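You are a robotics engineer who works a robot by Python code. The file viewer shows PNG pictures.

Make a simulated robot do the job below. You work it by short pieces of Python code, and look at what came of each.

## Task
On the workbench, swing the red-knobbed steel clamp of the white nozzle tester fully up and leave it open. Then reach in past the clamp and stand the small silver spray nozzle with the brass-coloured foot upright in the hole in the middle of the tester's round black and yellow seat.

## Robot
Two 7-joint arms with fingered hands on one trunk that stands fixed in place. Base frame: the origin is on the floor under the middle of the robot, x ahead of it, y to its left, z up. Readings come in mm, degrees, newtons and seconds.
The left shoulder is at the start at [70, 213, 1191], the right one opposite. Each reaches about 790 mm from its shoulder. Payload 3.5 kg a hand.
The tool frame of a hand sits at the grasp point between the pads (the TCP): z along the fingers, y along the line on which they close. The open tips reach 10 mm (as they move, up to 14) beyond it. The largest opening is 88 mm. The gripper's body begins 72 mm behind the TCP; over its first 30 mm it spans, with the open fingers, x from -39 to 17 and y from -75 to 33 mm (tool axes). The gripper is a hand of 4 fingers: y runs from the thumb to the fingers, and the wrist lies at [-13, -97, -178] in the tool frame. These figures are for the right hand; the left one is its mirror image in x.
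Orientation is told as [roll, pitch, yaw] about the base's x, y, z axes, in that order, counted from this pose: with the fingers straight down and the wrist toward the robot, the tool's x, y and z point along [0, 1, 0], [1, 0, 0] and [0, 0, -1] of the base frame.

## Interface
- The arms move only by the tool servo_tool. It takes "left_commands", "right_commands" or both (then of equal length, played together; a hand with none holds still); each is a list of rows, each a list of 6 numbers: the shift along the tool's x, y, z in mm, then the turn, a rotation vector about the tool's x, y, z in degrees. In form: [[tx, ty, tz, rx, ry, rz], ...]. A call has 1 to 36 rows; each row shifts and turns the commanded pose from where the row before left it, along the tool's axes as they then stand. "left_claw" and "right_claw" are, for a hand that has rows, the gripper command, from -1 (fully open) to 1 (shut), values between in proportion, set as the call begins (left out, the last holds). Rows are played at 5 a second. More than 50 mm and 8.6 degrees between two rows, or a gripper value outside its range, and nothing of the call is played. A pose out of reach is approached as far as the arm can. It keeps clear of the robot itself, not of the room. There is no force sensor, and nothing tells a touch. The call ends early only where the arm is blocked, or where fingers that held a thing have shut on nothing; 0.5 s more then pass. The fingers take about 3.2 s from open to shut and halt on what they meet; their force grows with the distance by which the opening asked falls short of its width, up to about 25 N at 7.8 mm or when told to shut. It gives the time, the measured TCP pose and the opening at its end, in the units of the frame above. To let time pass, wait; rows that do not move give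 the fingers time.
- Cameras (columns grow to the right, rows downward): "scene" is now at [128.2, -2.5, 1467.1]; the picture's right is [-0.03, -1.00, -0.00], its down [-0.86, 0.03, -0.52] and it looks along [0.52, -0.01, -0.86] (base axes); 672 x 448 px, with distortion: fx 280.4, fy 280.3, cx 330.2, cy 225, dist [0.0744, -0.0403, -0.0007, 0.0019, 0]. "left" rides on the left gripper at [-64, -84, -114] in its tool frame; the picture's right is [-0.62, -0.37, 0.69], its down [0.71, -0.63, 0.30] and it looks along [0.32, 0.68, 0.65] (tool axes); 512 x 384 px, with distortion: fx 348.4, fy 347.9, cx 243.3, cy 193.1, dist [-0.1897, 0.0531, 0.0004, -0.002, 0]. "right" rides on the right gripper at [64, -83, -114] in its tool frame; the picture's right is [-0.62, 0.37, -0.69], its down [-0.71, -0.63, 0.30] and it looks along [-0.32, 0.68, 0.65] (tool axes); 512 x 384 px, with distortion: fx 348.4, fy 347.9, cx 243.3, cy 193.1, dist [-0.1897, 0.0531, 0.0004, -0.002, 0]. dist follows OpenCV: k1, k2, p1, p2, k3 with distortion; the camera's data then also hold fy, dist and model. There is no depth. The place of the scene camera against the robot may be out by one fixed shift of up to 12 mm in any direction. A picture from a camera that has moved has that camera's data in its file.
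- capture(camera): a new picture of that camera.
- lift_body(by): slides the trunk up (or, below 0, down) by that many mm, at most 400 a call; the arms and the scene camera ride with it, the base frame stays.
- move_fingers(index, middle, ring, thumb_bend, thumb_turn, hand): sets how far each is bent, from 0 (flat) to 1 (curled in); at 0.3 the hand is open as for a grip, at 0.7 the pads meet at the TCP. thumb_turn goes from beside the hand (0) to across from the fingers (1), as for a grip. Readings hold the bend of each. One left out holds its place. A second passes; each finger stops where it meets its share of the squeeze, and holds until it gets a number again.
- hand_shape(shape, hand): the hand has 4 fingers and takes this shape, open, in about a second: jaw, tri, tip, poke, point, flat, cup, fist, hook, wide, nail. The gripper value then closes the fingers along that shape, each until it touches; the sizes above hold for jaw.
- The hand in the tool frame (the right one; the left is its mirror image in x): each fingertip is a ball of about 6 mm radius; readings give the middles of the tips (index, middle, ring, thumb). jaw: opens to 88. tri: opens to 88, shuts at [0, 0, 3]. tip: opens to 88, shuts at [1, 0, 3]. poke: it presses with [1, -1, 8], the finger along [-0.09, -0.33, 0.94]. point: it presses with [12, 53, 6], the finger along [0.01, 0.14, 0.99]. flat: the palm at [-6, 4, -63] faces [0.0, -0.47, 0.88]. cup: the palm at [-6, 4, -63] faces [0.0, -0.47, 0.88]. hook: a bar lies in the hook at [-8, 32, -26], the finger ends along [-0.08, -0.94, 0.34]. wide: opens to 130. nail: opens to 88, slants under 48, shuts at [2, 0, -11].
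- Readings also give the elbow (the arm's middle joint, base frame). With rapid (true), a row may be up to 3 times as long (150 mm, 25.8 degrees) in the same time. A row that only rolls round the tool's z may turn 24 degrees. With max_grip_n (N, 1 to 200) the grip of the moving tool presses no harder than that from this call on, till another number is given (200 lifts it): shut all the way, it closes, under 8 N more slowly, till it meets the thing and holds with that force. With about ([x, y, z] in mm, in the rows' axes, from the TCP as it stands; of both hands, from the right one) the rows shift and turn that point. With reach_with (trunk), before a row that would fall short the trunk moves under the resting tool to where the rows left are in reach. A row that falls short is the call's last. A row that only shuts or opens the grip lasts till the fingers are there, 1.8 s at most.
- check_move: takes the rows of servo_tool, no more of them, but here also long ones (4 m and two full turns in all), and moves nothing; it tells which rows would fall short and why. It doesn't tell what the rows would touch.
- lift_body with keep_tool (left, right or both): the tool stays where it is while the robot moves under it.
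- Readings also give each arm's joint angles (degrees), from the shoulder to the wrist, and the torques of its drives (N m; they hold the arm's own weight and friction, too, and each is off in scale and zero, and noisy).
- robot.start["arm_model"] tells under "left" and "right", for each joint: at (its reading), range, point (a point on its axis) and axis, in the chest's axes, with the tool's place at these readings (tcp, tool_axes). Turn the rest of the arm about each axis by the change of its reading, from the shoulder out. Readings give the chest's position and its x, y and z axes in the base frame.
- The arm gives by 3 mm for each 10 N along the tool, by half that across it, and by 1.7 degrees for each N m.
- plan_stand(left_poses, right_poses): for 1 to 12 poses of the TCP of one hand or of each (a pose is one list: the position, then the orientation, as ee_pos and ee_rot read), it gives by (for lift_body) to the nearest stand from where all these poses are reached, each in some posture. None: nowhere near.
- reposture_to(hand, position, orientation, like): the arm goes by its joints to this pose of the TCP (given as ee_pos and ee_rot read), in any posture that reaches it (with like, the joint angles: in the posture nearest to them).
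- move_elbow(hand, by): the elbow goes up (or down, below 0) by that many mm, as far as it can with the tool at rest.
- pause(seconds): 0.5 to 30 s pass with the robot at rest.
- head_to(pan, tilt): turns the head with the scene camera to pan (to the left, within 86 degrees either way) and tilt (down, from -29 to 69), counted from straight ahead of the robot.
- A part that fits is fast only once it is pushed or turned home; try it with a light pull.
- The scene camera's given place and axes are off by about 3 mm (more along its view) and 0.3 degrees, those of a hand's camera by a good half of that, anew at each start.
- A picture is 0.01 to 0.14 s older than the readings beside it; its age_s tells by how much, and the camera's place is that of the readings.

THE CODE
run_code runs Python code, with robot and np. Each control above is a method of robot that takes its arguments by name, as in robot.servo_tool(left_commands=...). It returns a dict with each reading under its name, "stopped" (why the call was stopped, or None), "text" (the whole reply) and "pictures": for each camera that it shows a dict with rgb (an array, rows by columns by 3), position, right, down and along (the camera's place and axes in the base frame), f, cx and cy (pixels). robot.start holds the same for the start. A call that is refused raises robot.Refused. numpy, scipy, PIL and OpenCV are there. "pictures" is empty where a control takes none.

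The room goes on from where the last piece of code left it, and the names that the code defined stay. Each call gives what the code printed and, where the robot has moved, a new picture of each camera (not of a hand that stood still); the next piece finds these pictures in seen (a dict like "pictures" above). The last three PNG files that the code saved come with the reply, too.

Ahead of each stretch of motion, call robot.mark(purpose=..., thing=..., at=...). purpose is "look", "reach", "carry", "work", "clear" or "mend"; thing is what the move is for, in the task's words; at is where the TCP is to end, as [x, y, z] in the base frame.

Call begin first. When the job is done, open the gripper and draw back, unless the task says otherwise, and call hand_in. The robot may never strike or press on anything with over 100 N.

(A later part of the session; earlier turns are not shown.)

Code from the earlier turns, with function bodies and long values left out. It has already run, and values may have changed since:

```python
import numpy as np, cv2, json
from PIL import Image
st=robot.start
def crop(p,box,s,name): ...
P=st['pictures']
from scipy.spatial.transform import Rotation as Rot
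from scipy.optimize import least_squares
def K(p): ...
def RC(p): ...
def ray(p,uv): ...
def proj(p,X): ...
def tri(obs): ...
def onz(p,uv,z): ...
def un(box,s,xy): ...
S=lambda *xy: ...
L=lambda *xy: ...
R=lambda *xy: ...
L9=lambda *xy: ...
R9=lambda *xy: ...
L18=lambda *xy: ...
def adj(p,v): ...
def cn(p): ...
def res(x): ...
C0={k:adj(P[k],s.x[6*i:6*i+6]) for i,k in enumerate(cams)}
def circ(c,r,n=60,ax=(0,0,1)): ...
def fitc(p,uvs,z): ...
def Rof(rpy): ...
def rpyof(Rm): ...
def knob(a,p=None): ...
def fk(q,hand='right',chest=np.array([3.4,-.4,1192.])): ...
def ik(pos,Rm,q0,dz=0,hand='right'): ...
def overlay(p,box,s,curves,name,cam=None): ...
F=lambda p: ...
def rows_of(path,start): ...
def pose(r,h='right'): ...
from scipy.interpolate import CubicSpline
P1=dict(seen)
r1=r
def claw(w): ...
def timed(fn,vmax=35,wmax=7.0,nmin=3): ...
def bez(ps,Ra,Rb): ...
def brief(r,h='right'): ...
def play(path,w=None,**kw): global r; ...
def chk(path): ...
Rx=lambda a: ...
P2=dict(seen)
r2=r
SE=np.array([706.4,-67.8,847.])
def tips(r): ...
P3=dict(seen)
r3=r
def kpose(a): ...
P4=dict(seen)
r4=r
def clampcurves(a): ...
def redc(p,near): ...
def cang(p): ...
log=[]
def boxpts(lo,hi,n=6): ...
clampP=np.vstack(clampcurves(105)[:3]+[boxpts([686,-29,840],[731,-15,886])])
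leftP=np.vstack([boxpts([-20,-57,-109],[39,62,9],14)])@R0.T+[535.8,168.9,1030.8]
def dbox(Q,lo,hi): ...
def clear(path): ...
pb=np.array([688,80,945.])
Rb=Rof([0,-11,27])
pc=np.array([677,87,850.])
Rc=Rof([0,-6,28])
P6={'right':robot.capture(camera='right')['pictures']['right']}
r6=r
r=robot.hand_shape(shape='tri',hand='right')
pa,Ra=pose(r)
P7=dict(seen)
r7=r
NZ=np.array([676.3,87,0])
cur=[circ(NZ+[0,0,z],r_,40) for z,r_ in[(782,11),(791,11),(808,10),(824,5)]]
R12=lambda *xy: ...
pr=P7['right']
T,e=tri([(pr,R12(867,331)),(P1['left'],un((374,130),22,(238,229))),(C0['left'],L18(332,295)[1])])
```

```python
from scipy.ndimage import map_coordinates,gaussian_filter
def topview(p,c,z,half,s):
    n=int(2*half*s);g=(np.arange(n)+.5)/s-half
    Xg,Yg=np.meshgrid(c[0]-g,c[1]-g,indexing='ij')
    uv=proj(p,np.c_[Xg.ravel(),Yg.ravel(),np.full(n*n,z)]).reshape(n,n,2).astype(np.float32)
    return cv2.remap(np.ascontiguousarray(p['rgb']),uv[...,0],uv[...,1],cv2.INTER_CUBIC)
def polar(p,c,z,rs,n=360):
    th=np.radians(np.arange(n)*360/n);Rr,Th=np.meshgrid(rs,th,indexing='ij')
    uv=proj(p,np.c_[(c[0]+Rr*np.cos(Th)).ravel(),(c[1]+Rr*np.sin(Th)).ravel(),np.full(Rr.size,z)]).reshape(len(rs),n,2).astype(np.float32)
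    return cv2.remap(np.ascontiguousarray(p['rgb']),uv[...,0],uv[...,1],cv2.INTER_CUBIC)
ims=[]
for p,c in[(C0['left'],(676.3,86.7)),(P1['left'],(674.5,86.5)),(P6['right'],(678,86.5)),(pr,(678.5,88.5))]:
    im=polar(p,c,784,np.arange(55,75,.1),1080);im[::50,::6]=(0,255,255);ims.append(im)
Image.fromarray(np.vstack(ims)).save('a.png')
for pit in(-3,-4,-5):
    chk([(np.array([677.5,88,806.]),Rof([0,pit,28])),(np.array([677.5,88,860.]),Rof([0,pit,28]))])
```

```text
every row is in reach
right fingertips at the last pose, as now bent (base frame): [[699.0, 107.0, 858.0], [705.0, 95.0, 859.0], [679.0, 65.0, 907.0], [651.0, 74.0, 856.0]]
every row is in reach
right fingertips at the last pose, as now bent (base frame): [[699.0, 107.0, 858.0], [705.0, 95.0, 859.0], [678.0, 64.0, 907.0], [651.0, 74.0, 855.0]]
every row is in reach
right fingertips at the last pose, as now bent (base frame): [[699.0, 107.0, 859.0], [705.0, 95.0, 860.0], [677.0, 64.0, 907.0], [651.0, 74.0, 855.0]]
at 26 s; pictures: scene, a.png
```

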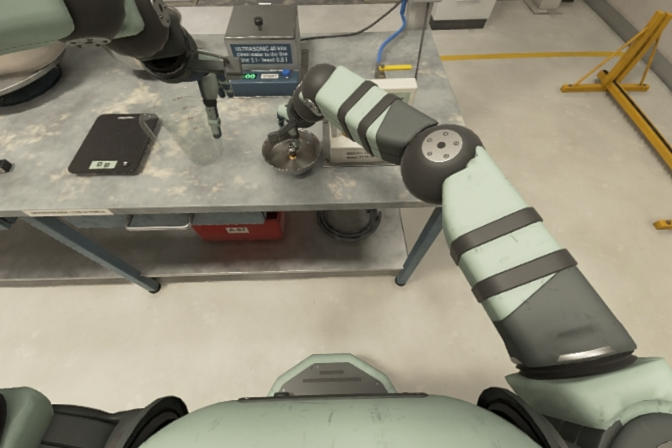

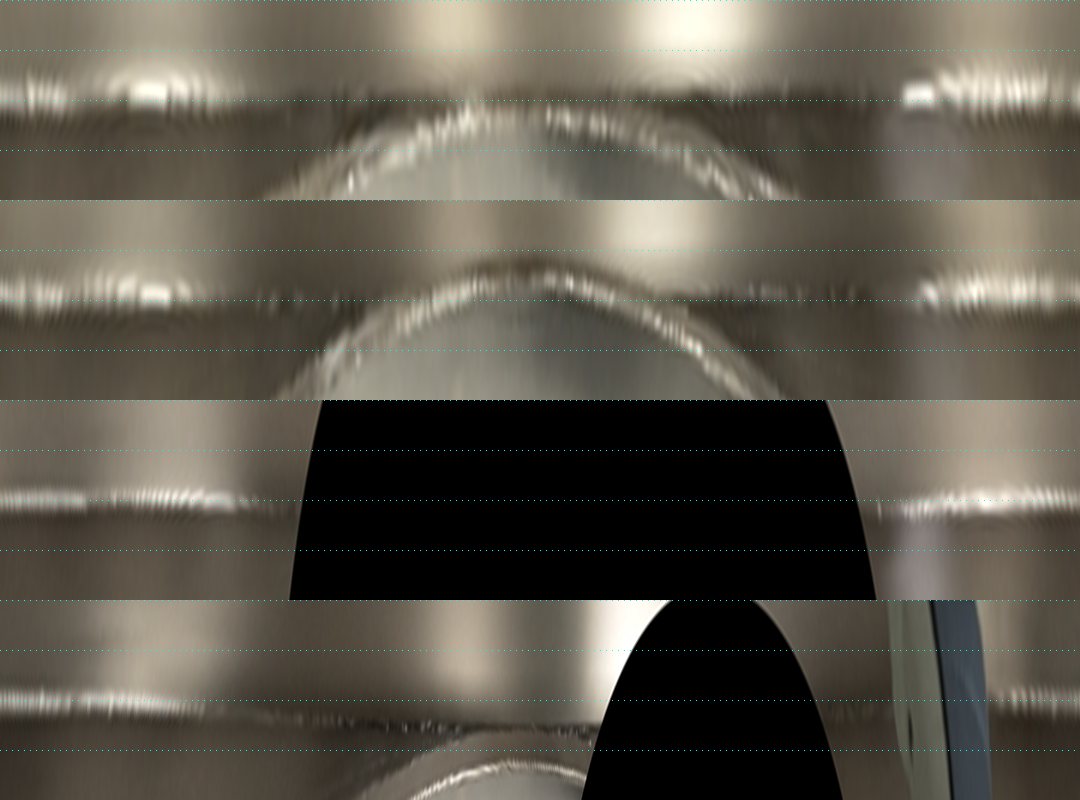

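```python
pa,Ra=pose(r)
gN=np.array([676.8,88.4,807.5]);RN=Rof([0,-3,28])
play(timed(bez([pa,gN],Ra,RN),vmax=18))
p=robot.capture(camera='right')['pictures']['right'];P8={'right':p,'left':robot.capture(camera='left')['pictures']['left']};r8=r
def nzc(b,ax=(0,0,1),sc=1):
    ax=np.array(ax,float);ax/=np.linalg.norm(ax)
    return [circ(np.array(b)+ax*h*sc,r_*sc,40,ax) for h,r_ in[(0,11.1),(15,11.2),(23.7,11),(38.6,5)]]
overlay(p,(170,195,300,340),8,nzc([676.7,88.65,787.4])+[tips(r)],'a.png')
overlay(P8['left'],(340,90,440,190),10,nzc([675,87,787.4])+[tips(r)],'b.png');
```

```text
{'stopped': None, 't': 27.6, 'right_ee_pos': [676.0, 86.7, 807.6], 'right_ee_rot': [0.1, -3.5, 28.0], 'right_gripper_width': 45.6, 'right_shape': 'tri', 'right_bend': [0.49, 0.49, 0.95, 0.49, 1.0], 'right_fingertips': [[7.1, 28.4, 4.3], [-7.7, 29.3, 3.2], [-21.0, -6.0, -46.6], [-0.7, -29.6, 3.1]], 'right_joint angles': [91.9, -14.9, 64.5, 27.1, 39.9, -8.3, -62.7], 'right_joint torques': [16.51, 0.28, 3.15, -1.48, -0.89, 0.24, -0.03], 'right_elbow': [349.2, -112.6, 1056.4], "right joints allow a turn about the tool's z of": [10.0, -20.0], 'chest position': [4.3, 1.2, 1061.6]}
at 28 s; pictures: scene, right, a.png, b.png
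```

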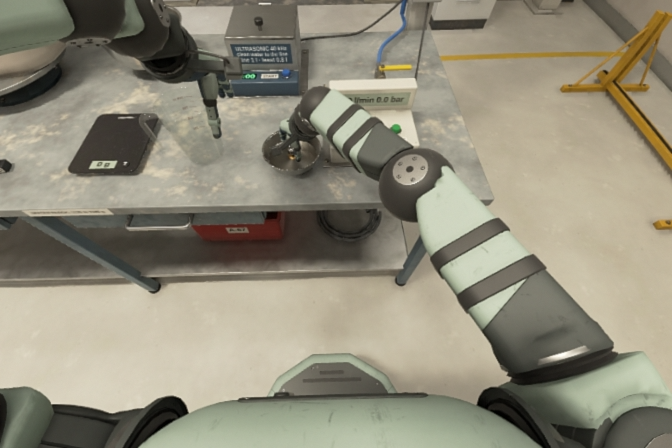

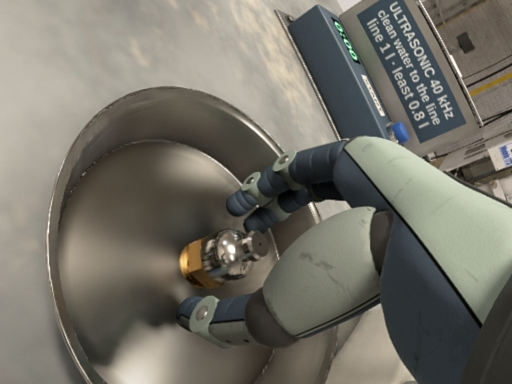

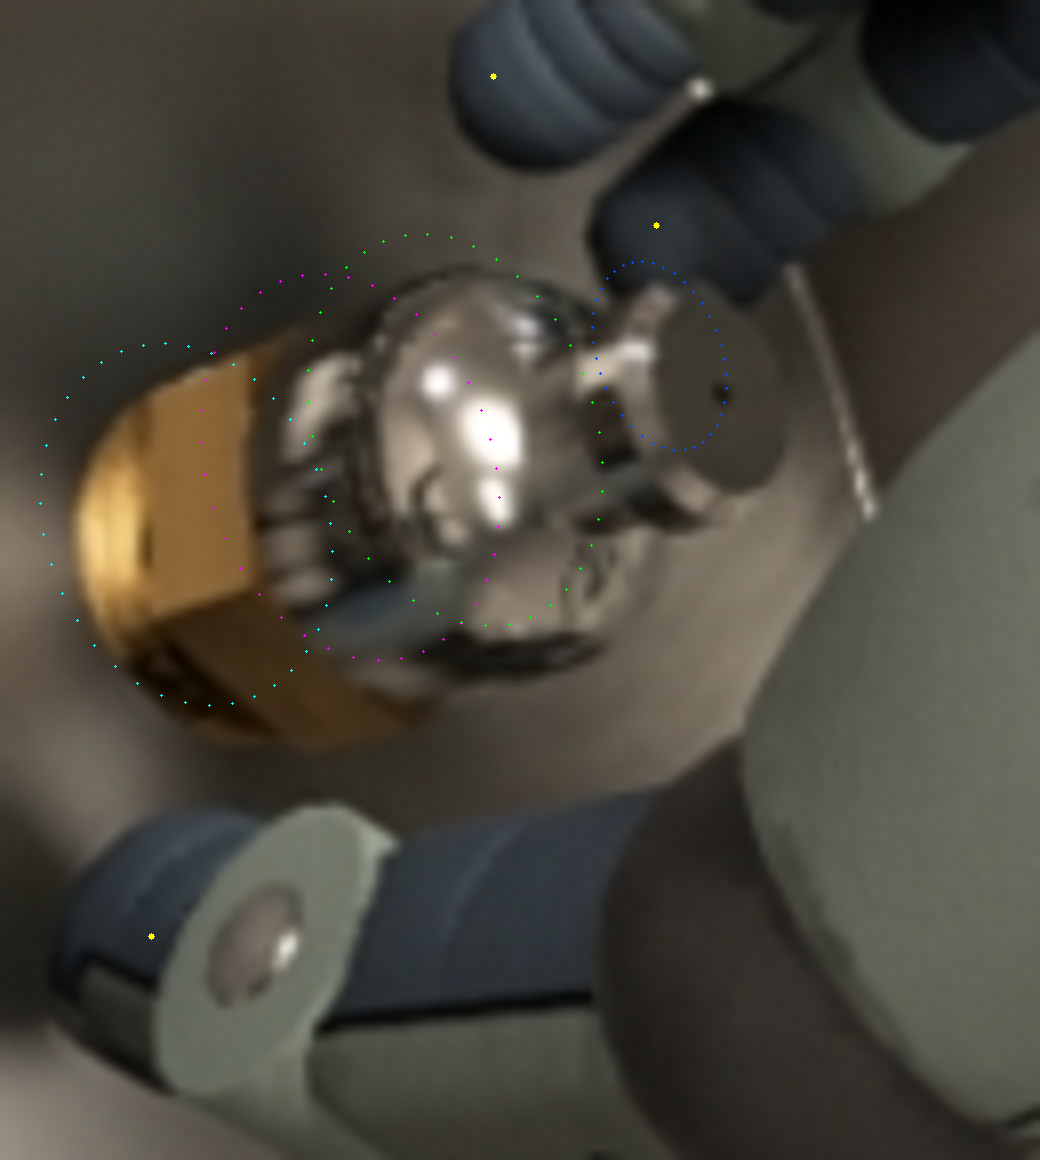

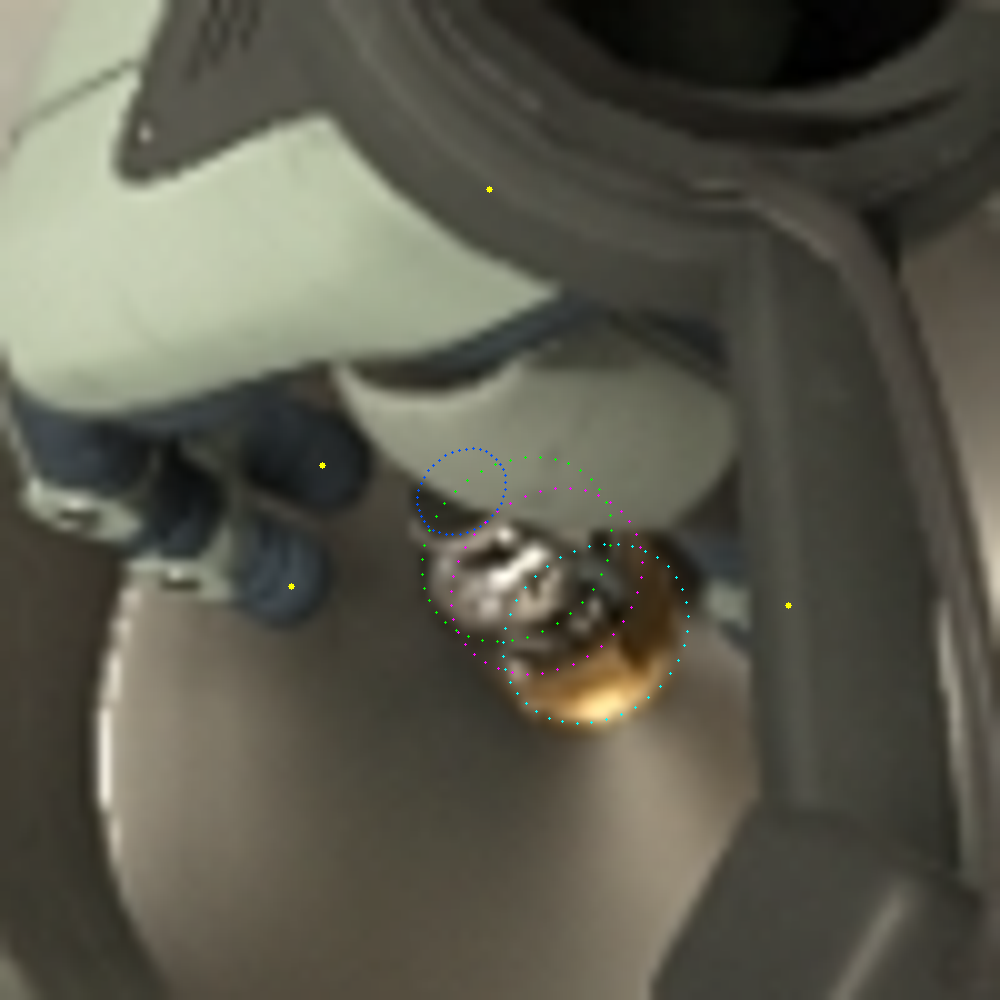

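```python
R8=lambda *xy:un((170,195),8,xy)
p=P8['right'];pt,Rt=pose(r)
print('cam in tool',Rt.T@(p['position']-pt),pose(r7)[1].T@(pr['position']-pose(r7)[0]))
print(RC(p)@Rt,RC(pr)@pose(r7)[1])
print(tri([(p,R8(722,394)),(pr,R12(867,331)),(P6['right'],un((25,285),14,(689,325)))]))
for zt in(822,824,826,828,830):
    c=onz(p,R8(722,394),zt);out=[]
    for uvs in([(76,520),(100,440),(110,650),(190,730)],[(150,400),(150,620),(295,745)],[(246,345),(251,585),(410,712)],[(370,430),(395,310),(420,590),(530,678)]):
        s=least_squares(lambda x:[np.linalg.norm(onz(p,R8(*u),x[0])[:2]-c[:2])-x[1] for u in uvs],[800,11]);out.append(s.x.round(1))
    print(c,out,Rt.T@(c-[0,0,20]-pt))
for hand,rr,pp in[('right',r8,p),('right',r7,pr),('right',r6,P6['right']),('right',r2,P2['right'])]:
    a,b,_=fk(rr['right_joint angles'],chest=np.zeros(3));Cx=np.array(rr['chest axes']).T
    print(Cx@a+rr['chest position'],rpyof(Cx@b),rr['right_ee_pos'],rr['right_ee_rot'])
```

```text
cam in tool [  63.1   -84.19 -114.44] [  64.69  -84.08 -112.77]
[[-0.62  0.37 -0.69]
 [-0.71 -0.63  0.31]
 [-0.32  0.68  0.65]] [[-0.62  0.37 -0.69]
 [-0.72 -0.63  0.31]
 [-0.32  0.69  0.65]]
(array([673.96,  87.2 , 830.2 ]), [array([-2.4, -2.2]), array([3.1, 2.8]), array([-0.9, -0.7])])
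[685.07  84.68 822.  ] [array([779.5,  12. ]), array([785.9,  13.1]), array([795.1,  13.1]), array([807.5,  12.9])] [-6.05  6.71  6.01]
[682.56  84.99 824.  ] [array([782.4,  11.7]), array([788.6,  12.9]), array([797.7,  12.8]), array([809.8,  12.6])] [-4.59  4.76  3.89]
[680.05  85.31 826.  ] [array([785.3,  11.5]), array([791.4,  12.6]), array([800.3,  12.5]), array([812.1,  12.3])] [-3.14  2.82  1.77]
[677.54  85.62 828.  ] [array([788.2,  11.2]), array([794.2,  12.3]), array([802.8,  12.2]), array([814.4,  12.1])] [-1.68  0.88 -0.35]
[675.03  85.93 830.  ] [array([791.1,  11. ]), array([796.9,  12. ]), array([805.4,  12. ]), array([816.7,  11.8])] [-0.22 -1.07 -2.47]
[674.61  86.46 809.1 ] [ 0.01 -3.6  27.99] [676.0, 86.7, 807.6] [0.1, -3.5, 28.0]
[674.52  88.14 851.37] [-0.13 -5.98 27.79] [677.3, 87.6, 849.1] [0.0, -5.8, 27.6]
[684.61  79.07 947.81] [ -0.02 -11.01  27.2 ] [687.3, 79.5, 945.5] [0.1, -10.9, 27.1]
[ 692.1  -129.46  919.82] [ 67.95  -0.28 -17.87] [694.3, -129.7, 917.6] [67.9, -0.2, -17.9]
at 28 s; pictures: none, as the robot has not moved
```

```python
pairs=[(st,P['right']),(r1,P1['right']),(r2,P2['right']),(r3,P3['right']),(r4,P4['right']),(r6,P6['right']),(r7,P7['right']),(r8,P8['right'])]+[(b,c) for a,b,c in log]
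ct=np.mean([pose(a)[1].T@(b['position']-pose(a)[0]) for a,b in pairs],0)
Rct=Rot.from_matrix([pose(a)[1].T@RC(b).T for a,b in pairs]).mean().as_matrix();print(ct,Rct.T)
def fkp(rr):
    a,b,_=fk(rr['right_joint angles'],chest=np.zeros(3));Cx=np.array(rr['chest axes']).T;return Cx@a+rr['chest position'],Cx@b
dd=np.array([pose(a)[0]-fkp(a)[0] for a,b in pairs]);print(dd);dfk=dd[2:11].mean(0)
def best(rr):
    a,b=fkp(rr);c,d=pose(rr);return (a+dfk+c)/2,Rot.from_matrix([b,d]).mean().as_matrix()
def cam(rr,pic):
    a,b=best(rr);q=dict(pic);q['position']=a+b@ct;M=b@Rct;q['right'],q['down'],q['along']=M.T;return q
c6,c7,c8=cam(r6,P6['right']),cam(r7,P7['right']),cam(r8,P8['right'])
print(tri([(c8,R8(722,394)),(c7,R12(867,331)),(c6,un((25,285),14,(689,325)))]),tri([(c8,R8(722,394)),(c7,R12(867,331))]))
print(tri([(c8,R8(722,394)),(c7,R12(867,331)),(c6,un((25,285),14,(689,325))),(P1['left'],un((374,130),22,(238,229))),(C0['left'],L18(332,295)[1])]))
print(best(r8)[0])
ims=[]
for p,u in[(c6,un((25,285),14,(689,325))),(c7,R12(867,331)),(c8,R8(722,394))]:
    c=onz(p,u,829);print(c)
    im=polar(p,c,790,np.arange(55,75,.1),1080);im[::50,::6]=(0,255,255);ims.append(im)
Image.fromarray(np.vstack(ims)).save('a.png')
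```

```text
[  64.03  -83.78 -114.52] [[-0.62  0.37 -0.69]
 [-0.71 -0.63  0.3 ]
 [-0.32  0.68  0.65]]
[[ 2.45  0.39 -2.85]
 [ 3.39 -1.36 -3.3 ]
 [ 2.2  -0.24 -2.22]
 [ 3.14 -0.41 -2.63]
 [ 2.22 -1.16 -2.34]
 [ 2.69  0.43 -2.31]
 [ 2.78 -0.54 -2.27]
 [ 1.39  0.24 -1.5 ]
 [ 3.23 -1.29 -1.74]
 [ 3.7  -0.43 -1.94]
 [ 3.62  0.89 -1.8 ]
 [ 2.46 -1.07 -3.52]
 [ 2.94 -1.45 -2.8 ]]
(array([674.97,  87.38, 830.22]), [array([-0.9, -1.7]), array([1. , 1.5]), array([-0.2, -0. ])]) (array([672.9 ,  87.66, 832.09]), [array([-0.5, -1.9]), array([0.4, 1.6])])
(array([673.15,  87.32, 831.05]), [array([-1.8, -0.7]), array([-0.3,  2.6]), array([-2.,  1.]), array([-2.2, -1.7]), array([0.1, 0.3])])
[676.69  86.44 807.31]
[675.71  87.29 829.  ]
[675.85  88.12 829.  ]
[676.61  86.41 829.  ]
at 28 s; pictures: a.png
```

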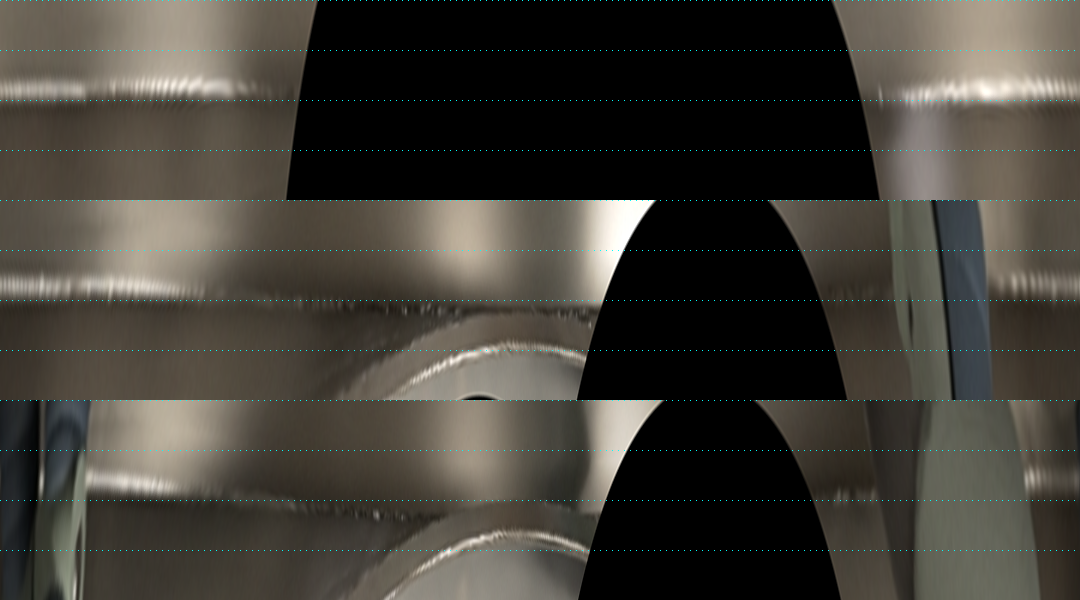

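```python
def playb(path,w=None,**kw):
    global r
    if w is not None: kw['right_claw']=claw(w)
    r=robot.servo_tool(right_commands=rows_of(path,best(r)),**kw);brief(r);print('best',best(r)[0],rpyof(best(r)[1]));return r
pa,Ra=best(r)
playb([(pa+np.array([-1.2,.3,5.2])*t,Ra) for t in(.5,1)],0,max_grip_n=9)
r=robot.servo_tool(right_commands=[[0]*6],right_claw=1);brief(r)
P9={'right':robot.capture(camera='right')['pictures']['right'],'left':robot.capture(camera='left')['pictures']['left']};r9=r
def nzc(b,ax=(0,0,1)):
    ax=np.array(ax,float);ax/=np.linalg.norm(ax)
    return [circ(np.array(b)+ax*h,r_,40,ax) for h,r_ in[(0,11.1),(15,11.2),(25,11.3),(39.3,5)]]
overlay(P9['right'],(170,195,300,340),8,nzc([675.3,86.6,790.7])+[tips(r)],'a.png',cam(r,P9['right']))
overlay(P9['left'],(340,90,440,190),10,nzc([672.5,87,790.7])+[tips(r)],'b.png');
```

```text
{'stopped': None, 't': 29.2, 'right_ee_pos': [675.6, 86.8, 812.3], 'right_ee_rot': [0.2, -3.5, 28.1], 'right_gripper_width': 14.1, 'right_shape': 'tri', 'right_bend': [0.63, 0.69, 0.95, 0.59, 1.0], 'right_fingertips': [[8.6, 13.5, 3.9], [-6.9, 6.6, 4.3], [-21.0, -6.0, -46.6], [-0.4, -19.2, 1.5]], 'right_joint angles': [92.9, -14.1, 65.3, 29.2, 40.5, -7.5, -62.2], 'right_joint torques': [16.78, -0.04, 3.03, -2.19, -0.88, 0.15, -0.05], 'right_elbow': [352.1, -115.4, 1065.1], "right joints allow a turn about the tool's z of": [10.0, -20.0], 'chest position': [4.4, 1.3, 1061.6]}
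best [675.6   87.23 812.57] [ 0.16 -3.56 28.06]
{'stopped': None, 't': 29.9, 'right_ee_pos': [675.5, 86.8, 812.4], 'right_ee_rot': [0.2, -3.5, 28.1], 'right_gripper_width': 12.1, 'right_shape': 'tri', 'right_bend': [0.64, 0.7, 0.98, 0.61, 1.0], 'right_fingertips': [[7.3, 11.4, 4.0], [-7.0, 5.5, 2.8], [-20.8, -5.7, -50.4], [-0.2, -17.2, 1.8]], 'right_joint angles': [92.9, -14.2, 65.3, 29.2, 40.5, -7.5, -62.3], 'right_joint torques': [17.12, 0.06, 3.14, -1.78, -0.87, 0.19, 0.0], 'right_elbow': [352.1, -115.4, 1065.1], "right joints allow a turn about the tool's z of": [10.0, -20.0], 'chest position': [4.3, 1.2, 1061.6]}
at 30 s; pictures: scene, right, a.png, b.png
```

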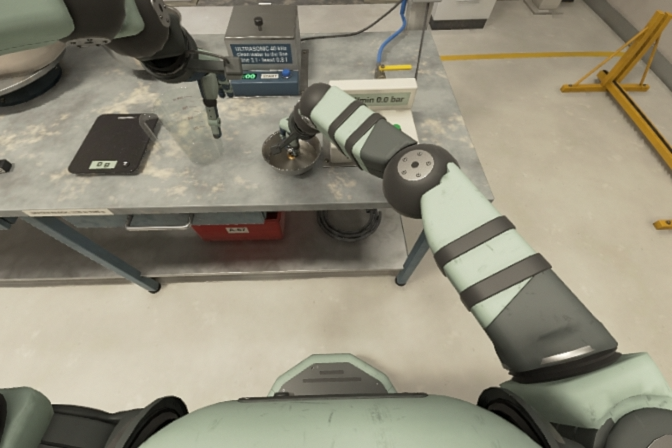

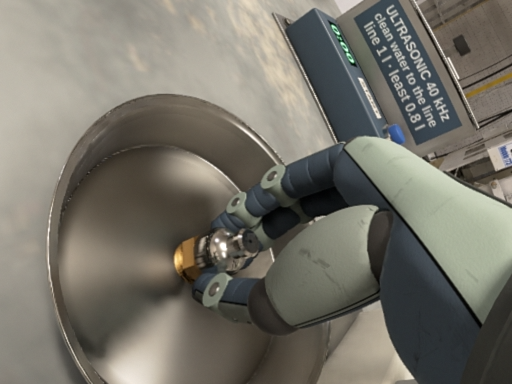

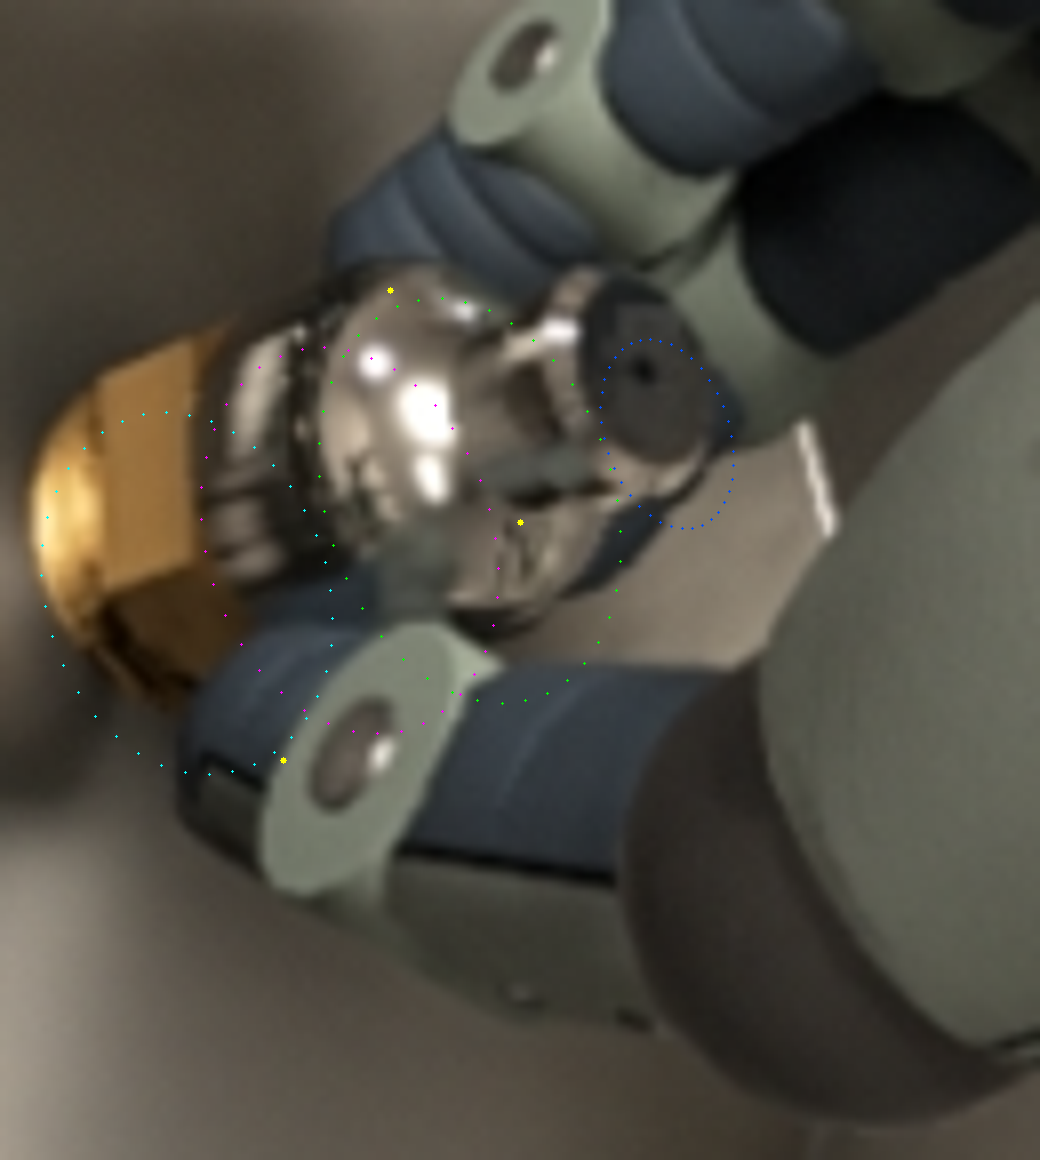

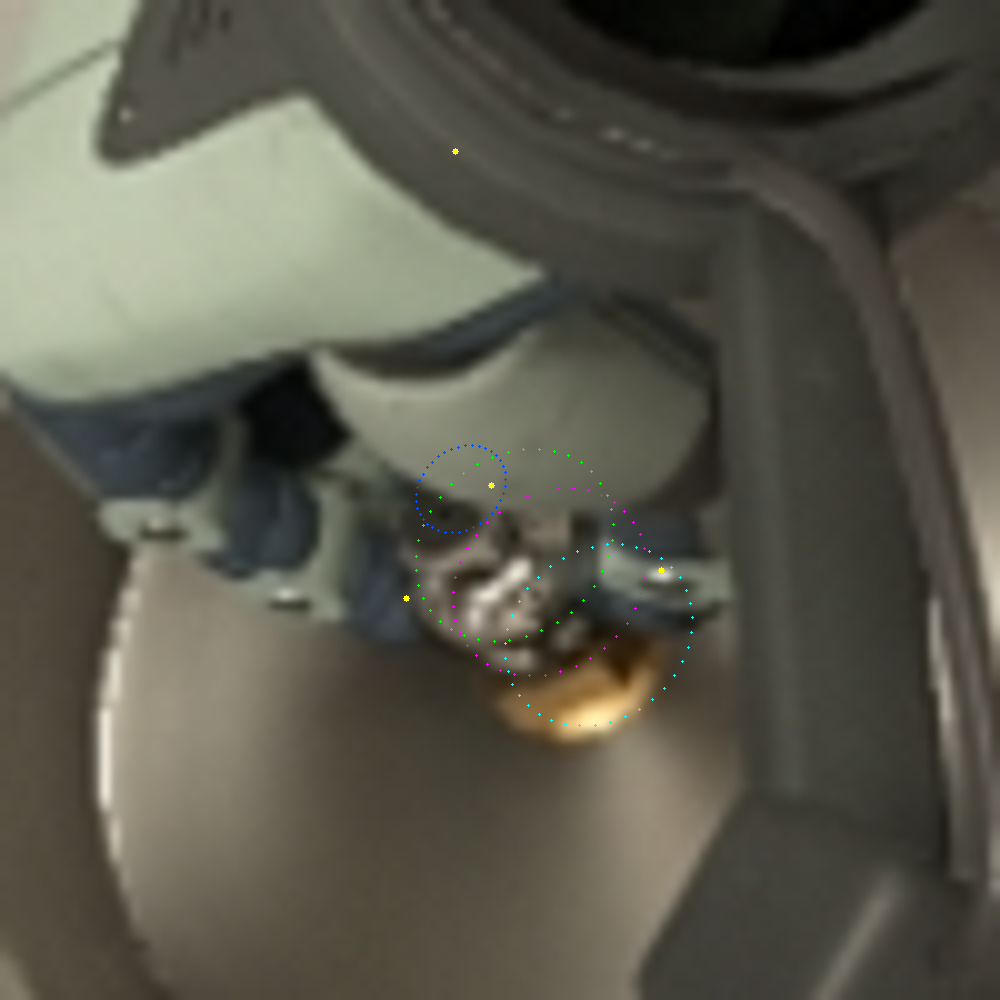

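```python
r=robot.pause(seconds=1.0);brief(r)
p=robot.capture(camera='right')['pictures']['right']
def shift(a,b,box):
    x0,y0,x1,y1=box;A=cv2.resize(a['rgb'][y0:y1,x0:x1],None,fx=8,fy=8,interpolation=cv2.INTER_CUBIC);B=cv2.resize(b['rgb'][y0-14:y1+14,x0-14:x1+14],None,fx=8,fy=8,interpolation=cv2.INTER_CUBIC)
    m=cv2.matchTemplate(B,A,cv2.TM_CCOEFF_NORMED);_,v,_,l=cv2.minMaxLoc(m);return np.array(l)/8-14,round(v,2)
print(shift(P9['right'],p,(178,243,204,278)),shift(P9['right'],p,(236,232,258,258)))
P10={'right':p};r10=r
crop(p,(160,190,300,320),8,'a.png')
```

```text
{'stopped': None, 't': 30.9, 'right_ee_pos': [675.5, 86.8, 812.4], 'right_ee_rot': [0.2, -3.5, 28.1], 'right_gripper_width': 12.0, 'right_shape': 'tri', 'right_bend': [0.64, 0.7, 1.0, 0.61, 1.0], 'right_fingertips': [[7.3, 11.4, 4.0], [-7.0, 5.5, 2.8], [-21.6, -3.5, -54.0], [0.4, -16.9, 3.3]], 'right_joint angles': [92.9, -14.2, 65.3, 29.2, 40.5, -7.5, -62.3], 'right_joint torques': [17.06, 0.29, 3.15, -1.79, -0.85, 0.19, -0.01], 'right_elbow': [352.1, -115.4, 1065.1], 'chest position': [4.4, 1.2, 1061.6]}
(array([-0.5 , -0.38]), 0.98) (array([-0.75,  0.25]), 0.96)
at 31 s; pictures: scene, a.png
```

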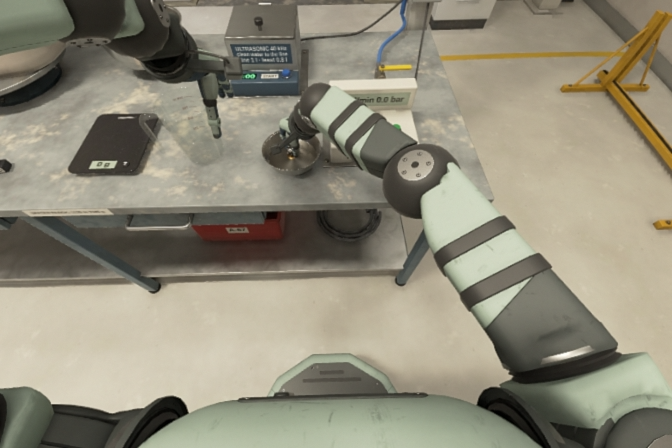

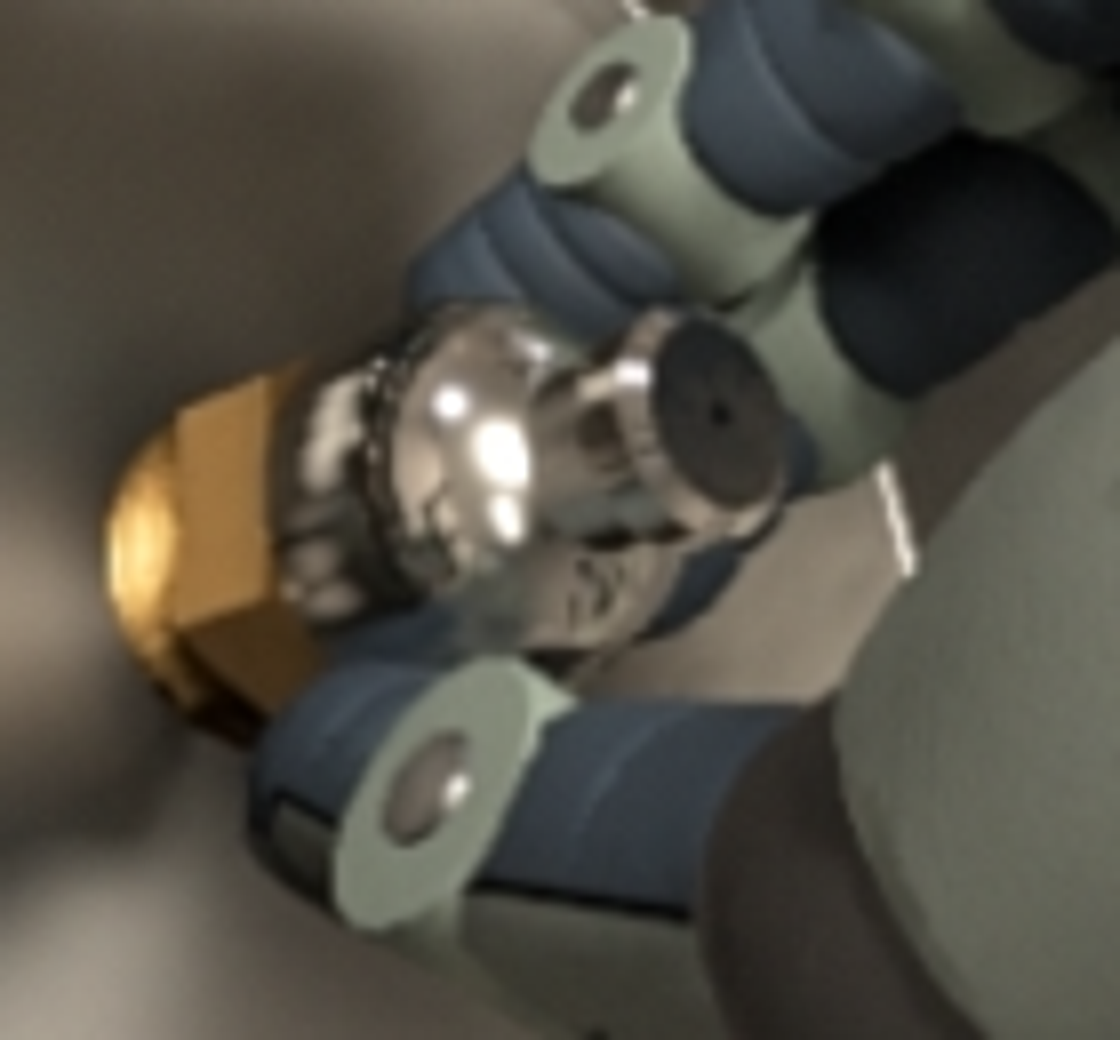

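```python
r=robot.pause(seconds=1.0);brief(r)
p=robot.capture(camera='right')['pictures']['right']
print(shift(P10['right'],p,(178,243,204,278)),shift(P10['right'],p,(236,232,258,258)))
P11={'right':p,'left':robot.capture(camera='left')['pictures']['left']};r11=r
pa,Ra=best(r)
Rz=lambda a:Rot.from_euler('z',a,degrees=True).as_matrix()
W=np.array([list(pa)+[0],list(pa+[-1,0,30])+[0],[662,80,875,0],[632,35,893,-5],[622,-25,895,-12],[648,-72,894,-19],[688,-75,890,-22],[706.5,-71,882,-23]])
s_=np.r_[0,np.cumsum(np.linalg.norm(np.diff(W[:,:3],axis=0),axis=1))];sp=CubicSpline(s_/s_[-1],W)
carry=timed(lambda t:(sp(t)[:3],Rz(sp(t)[3])@Ra),vmax=22)
def clear2(path):
    for p,Rm in path:
        Q=(clampP-p)@Rm;Ql=(leftP-p)@Rm
        print(p.round(0),rpyof(Rm).round(0),'body',round(dbox(Q,[-39,-75,-110],[20,38,-60])),'fing',round(dbox(Q,[-33,-40,-60],[17,40,-20])),'tips',round(dbox(Q,[-17,-28,-24],[17,28,23])),'cam-clamp',round(np.linalg.norm(Q-[64,-83,-114],axis=1).min()),'cam-left',round(np.linalg.norm(Ql-[64,-83,-114],axis=1).min()))
clear2(carry);chk(carry)
```

```text
{'stopped': None, 't': 31.9, 'right_ee_pos': [675.5, 86.8, 812.4], 'right_ee_rot': [0.2, -3.5, 28.1], 'right_gripper_width': 12.0, 'right_shape': 'tri', 'right_bend': [0.64, 0.7, 1.0, 0.61, 1.0], 'right_fingertips': [[7.3, 11.4, 4.0], [-7.0, 5.5, 2.8], [-20.6, -4.0, -55.1], [0.4, -16.9, 3.3]], 'right_joint angles': [92.9, -14.2, 65.3, 29.2, 40.5, -7.5, -62.3], 'right_joint torques': [17.1, 0.06, 3.19, -1.79, -0.87, 0.2, 0.01], 'right_elbow': [352.1, -115.4, 1065.1], 'chest position': [4.4, 1.2, 1061.6]}
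(array([0., 0.]), 1.0) (array([0., 0.]), 1.0)
[676.  88. 820.] [ 0. -4. 28.] body 24 fing 62 tips 79 cam-clamp 148 cam-left 105
[676.  88. 834.] [ 0. -4. 28.] body 21 fing 51 tips 79 cam-clamp 148 cam-left 92
[671.  87. 855.] [ 0. -4. 28.] body 22 fing 37 tips 73 cam-clamp 152 cam-left 76
[663.  81. 874.] [ 0. -4. 28.] body 21 fing 28 tips 59 cam-clamp 160 cam-left 67
[651.  67. 886.] [ 0. -4. 27.] body 14 fing 20 tips 46 cam-clamp 170 cam-left 71
[639.  49. 891.] [ 0. -4. 25.] body 11 fing 10 tips 37 cam-clamp 177 cam-left 83
[630.  30. 893.] [ 0. -4. 23.] body 18 fing 18 tips 40 cam-clamp 184 cam-left 97
[623.   9. 895.] [ 0. -4. 20.] body 27 fing 23 tips 35 cam-clamp 186 cam-left 112
[621. -12. 895.] [ 0. -4. 18.] body 38 fing 30 tips 32 cam-clamp 184 cam-left 129
[624. -34. 895.] [ 0. -4. 15.] body 41 fing 34 tips 32 cam-clamp 179 cam-left 146
[631. -54. 895.] [ 0. -4. 12.] body 41 fing 32 tips 30 cam-clamp 170 cam-left 161
[645. -70. 894.] [ 0. -4. 10.] body 44 fing 34 tips 25 cam-clamp 155 cam-left 172
[666. -77. 893.] [ 0. -4.  8.] body 47 fing 39 tips 27 cam-clamp 134 cam-left 175
[687. -75. 890.] [ 0. -4.  6.] body 45 fing 37 tips 26 cam-clamp 112 cam-left 172
[700. -72. 886.] [ 0. -4.  5.] body 43 fing 32 tips 24 cam-clamp 96 cam-left 169
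[706. -71. 882.] [ 0. -4.  5.] body 41 fing 29 tips 23 cam-clamp 89 cam-left 168
every row is in reach
right fingertips at the last pose, as now bent (base frame): [[718.0, -61.0, 880.0], [713.0, -76.0, 880.0], [701.0, -91.0, 938.0], [690.0, -71.0, 879.0]]
at 32 s; pictures: scene
```

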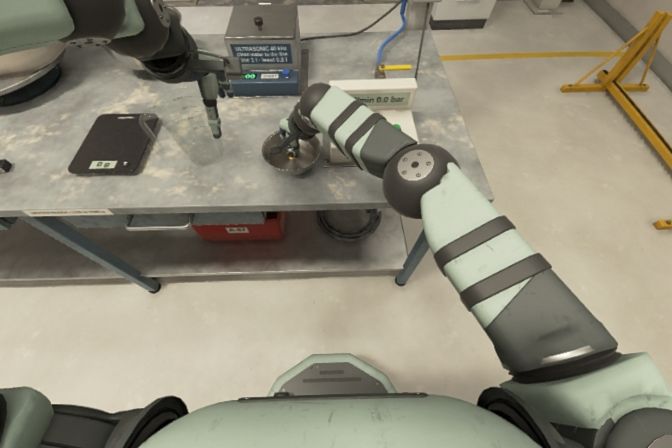

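```python
W=np.array([list(pa)+[0],list(pa+[-1,0,28])+[0],[654,85,874,0],[619,42,891,-5],[616,-25,894,-12],[648,-72,893,-19],[688,-75,889,-22],[707,-71,880,-23]])
s_=np.r_[0,np.cumsum(np.linalg.norm(np.diff(W[:,:3],axis=0),axis=1))];sp=CubicSpline(s_/s_[-1],W)
carry=timed(lambda t:(sp(t)[:3],Rz(sp(t)[3])@Ra),vmax=22)
clear2(carry)
c=robot.check_move(right_commands=rows_of(carry,best(r)));print(c['text']);assert 'fall short' not in c['text']
robot.mark(purpose='carry',thing='small silver spray nozzle',at=[707,-71,863])
playb(carry)
P12={'right':robot.capture(camera='right')['pictures']['right'],'left':robot.capture(camera='left')['pictures']['left']};r12=r
p=P12['right']
print(shift(P11['right'],p,(178,243,204,278)),shift(P11['right'],p,(236,232,258,258)))
overlay(p,(100,200,280,350),6,[circ(SE,12.7),circ(SE,25),circ(SE-[0,0,5.5],12.7)],'a.png',cam(r,p))
crop(P12['left'],(372,0,512,110),7,'b.png')
```

```text
[677.  87. 820.] [ 0. -4. 28.] body 24 fing 61 tips 78 cam-clamp 147 cam-left 105
[676.  87. 834.] [ 0. -4. 28.] body 20 fing 51 tips 79 cam-clamp 147 cam-left 93
[669.  88. 854.] [ 0. -4. 28.] body 24 fing 40 tips 76 cam-clamp 154 cam-left 76
[657.  86. 871.] [ 0. -4. 28.] body 28 fing 37 tips 67 cam-clamp 167 cam-left 65
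[643.  77. 882.] [ 0. -4. 27.] body 26 fing 32 tips 59 cam-clamp 179 cam-left 64
[630.  61. 888.] [ 0. -4. 25.] body 21 fing 25 tips 51 cam-clamp 188 cam-left 73
[619.  43. 891.] [ 0. -4. 23.] body 29 fing 28 tips 51 cam-clamp 195 cam-left 86
[613.  23. 893.] [ 0. -4. 21.] body 35 fing 35 tips 51 cam-clamp 198 cam-left 101
[612.   2. 894.] [ 0. -4. 19.] body 41 fing 35 tips 42 cam-clamp 195 cam-left 118
[615. -19. 894.] [ 0. -4. 17.] body 46 fing 38 tips 39 cam-clamp 189 cam-left 135
[621. -39. 894.] [ 0. -4. 14.] body 45 fing 38 tips 36 cam-clamp 181 cam-left 150
[631. -58. 894.] [ 0. -4. 12.] body 42 fing 33 tips 30 cam-clamp 169 cam-left 164
[647. -72. 893.] [ 0. -4.  9.] body 44 fing 35 tips 25 cam-clamp 153 cam-left 173
[668. -76. 892.] [ 0. -4.  7.] body 47 fing 38 tips 27 cam-clamp 132 cam-left 175
[688. -75. 889.] [ 0. -4.  6.] body 45 fing 36 tips 26 cam-clamp 110 cam-left 172
[701. -72. 884.] [ 0. -4.  5.] body 43 fing 31 tips 24 cam-clamp 95 cam-left 169
[707. -71. 880.] [ 0. -4.  5.] body 41 fing 28 tips 23 cam-clamp 88 cam-left 168
every row is in reach
right fingertips at the last pose, as now bent (base frame): [[719.0, -62.0, 877.0], [714.0, -77.0, 878.0], [702.0, -92.0, 935.0], [691.0, -72.0, 877.0]]
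{'stopped': None, 't': 36.4, 'right_ee_pos': [707.6, -71.0, 879.5], 'right_ee_rot': [-0.2, -3.2, 5.4], 'right_gripper_width': 10.2, 'right_shape': 'tri', 'right_bend': [0.63, 0.71, 1.0, 0.62, 1.0], 'right_fingertips': [[8.2, 12.3, 4.1], [-7.9, 4.3, 2.6], [-20.6, -4.0, -55.1], [-0.3, -14.9, 2.0]], 'right_joint angles': [102.7, 5.3, 69.9, 45.8, 52.9, 2.9, -50.5], 'right_joint torques': [18.16, -0.06, 4.41, -1.42, -0.72, 0.38, 0.07], 'right_elbow': [361.1, -213.3, 1114.8], "right joints allow a turn about the tool's z of": [20.0, -50.0], 'chest position': [4.8, -0.5, 1060.1]}
best [708.   -71.46 879.26] [-0.25 -3.3   5.35]
(array([-2.62,  5.25]), 0.55) (array([-0.25, -2.38]), 0.52)
at 36 s; pictures: scene, right, a.png, b.png
```

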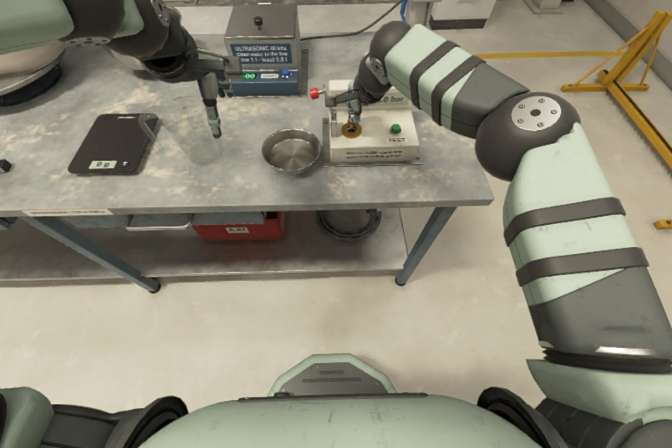

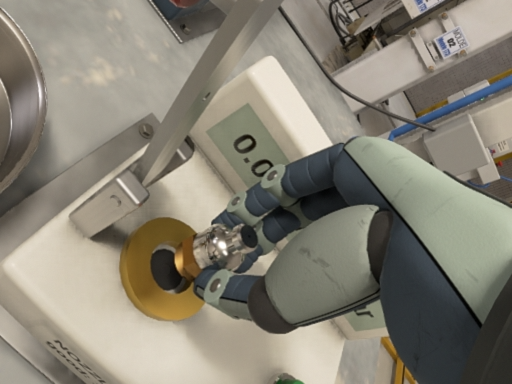

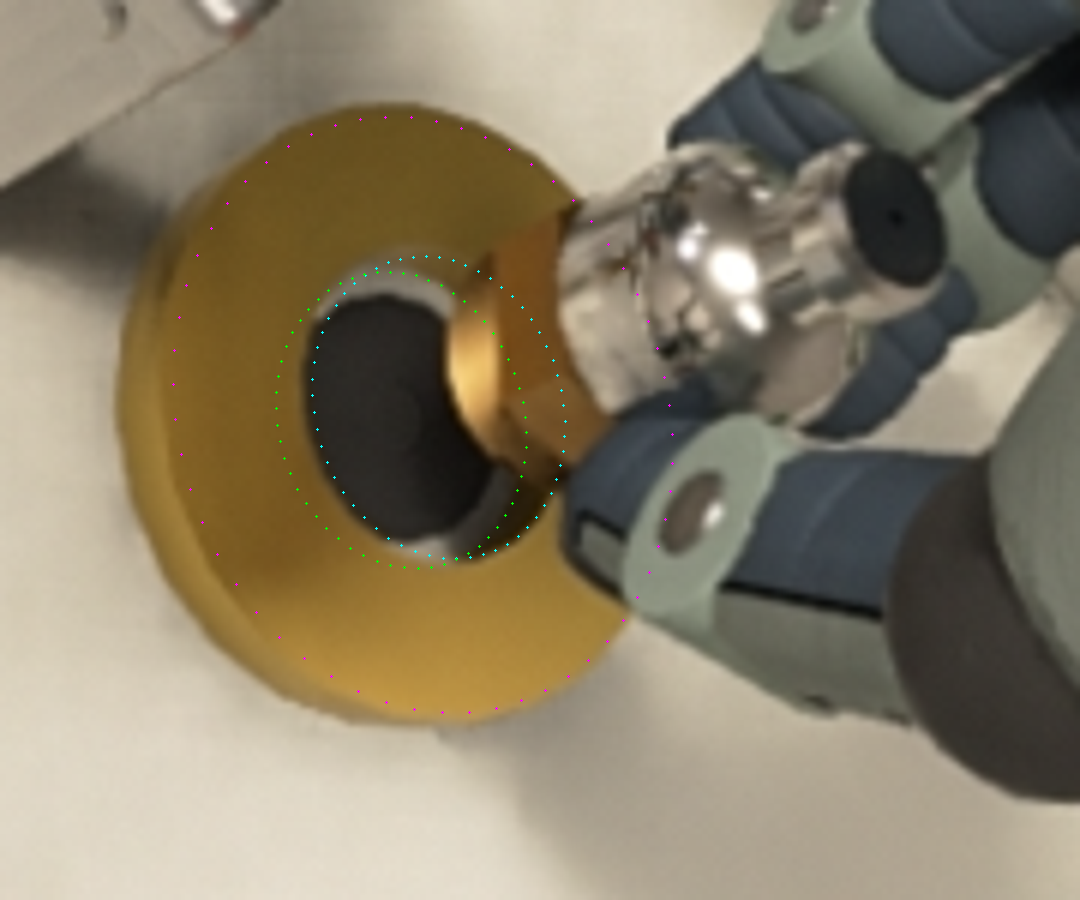

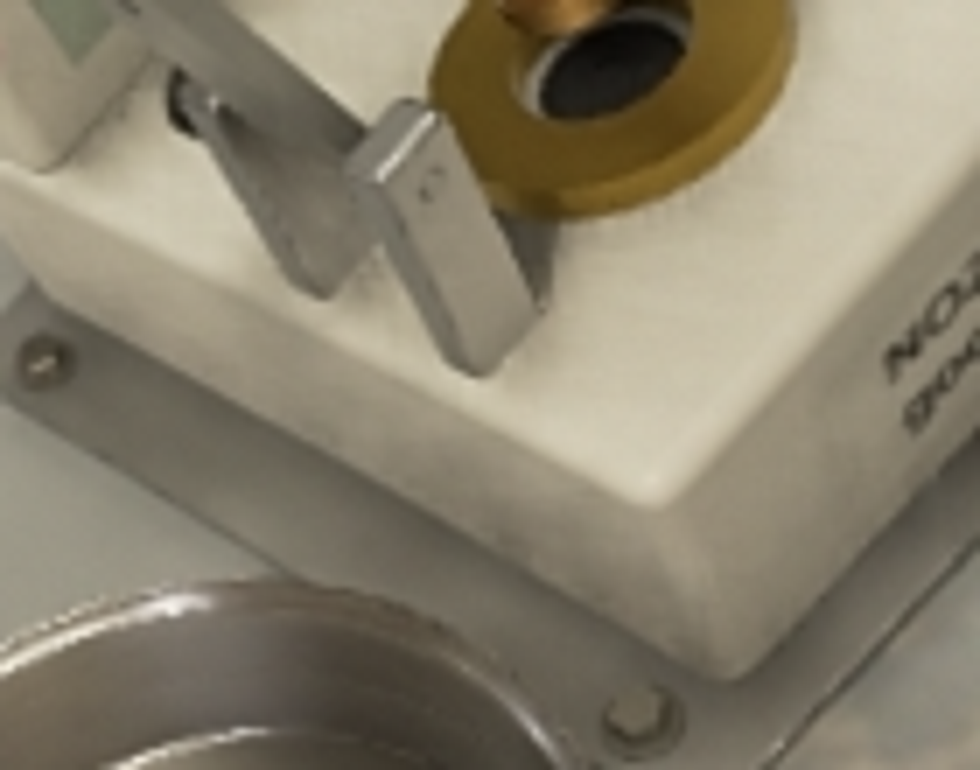

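```python
def cropg(p,box,s,name,g=.7):
    im=(255*(p['rgb']/255.)**g).astype(np.uint8);im=Image.fromarray(im).crop(box);im.resize((im.width*s,im.height*s),Image.LANCZOS).save(name)
cropg(P12['right'],(165,212,270,297),11,'a.png')
cropg(P11['right'],(165,212,270,297),11,'b.png')
P12['scene']=seen['scene']
cropg(P12['scene'],(328,105,374,145),22,'c.png')
```

```text
at 36 s; pictures: a.png, b.png, c.png
```

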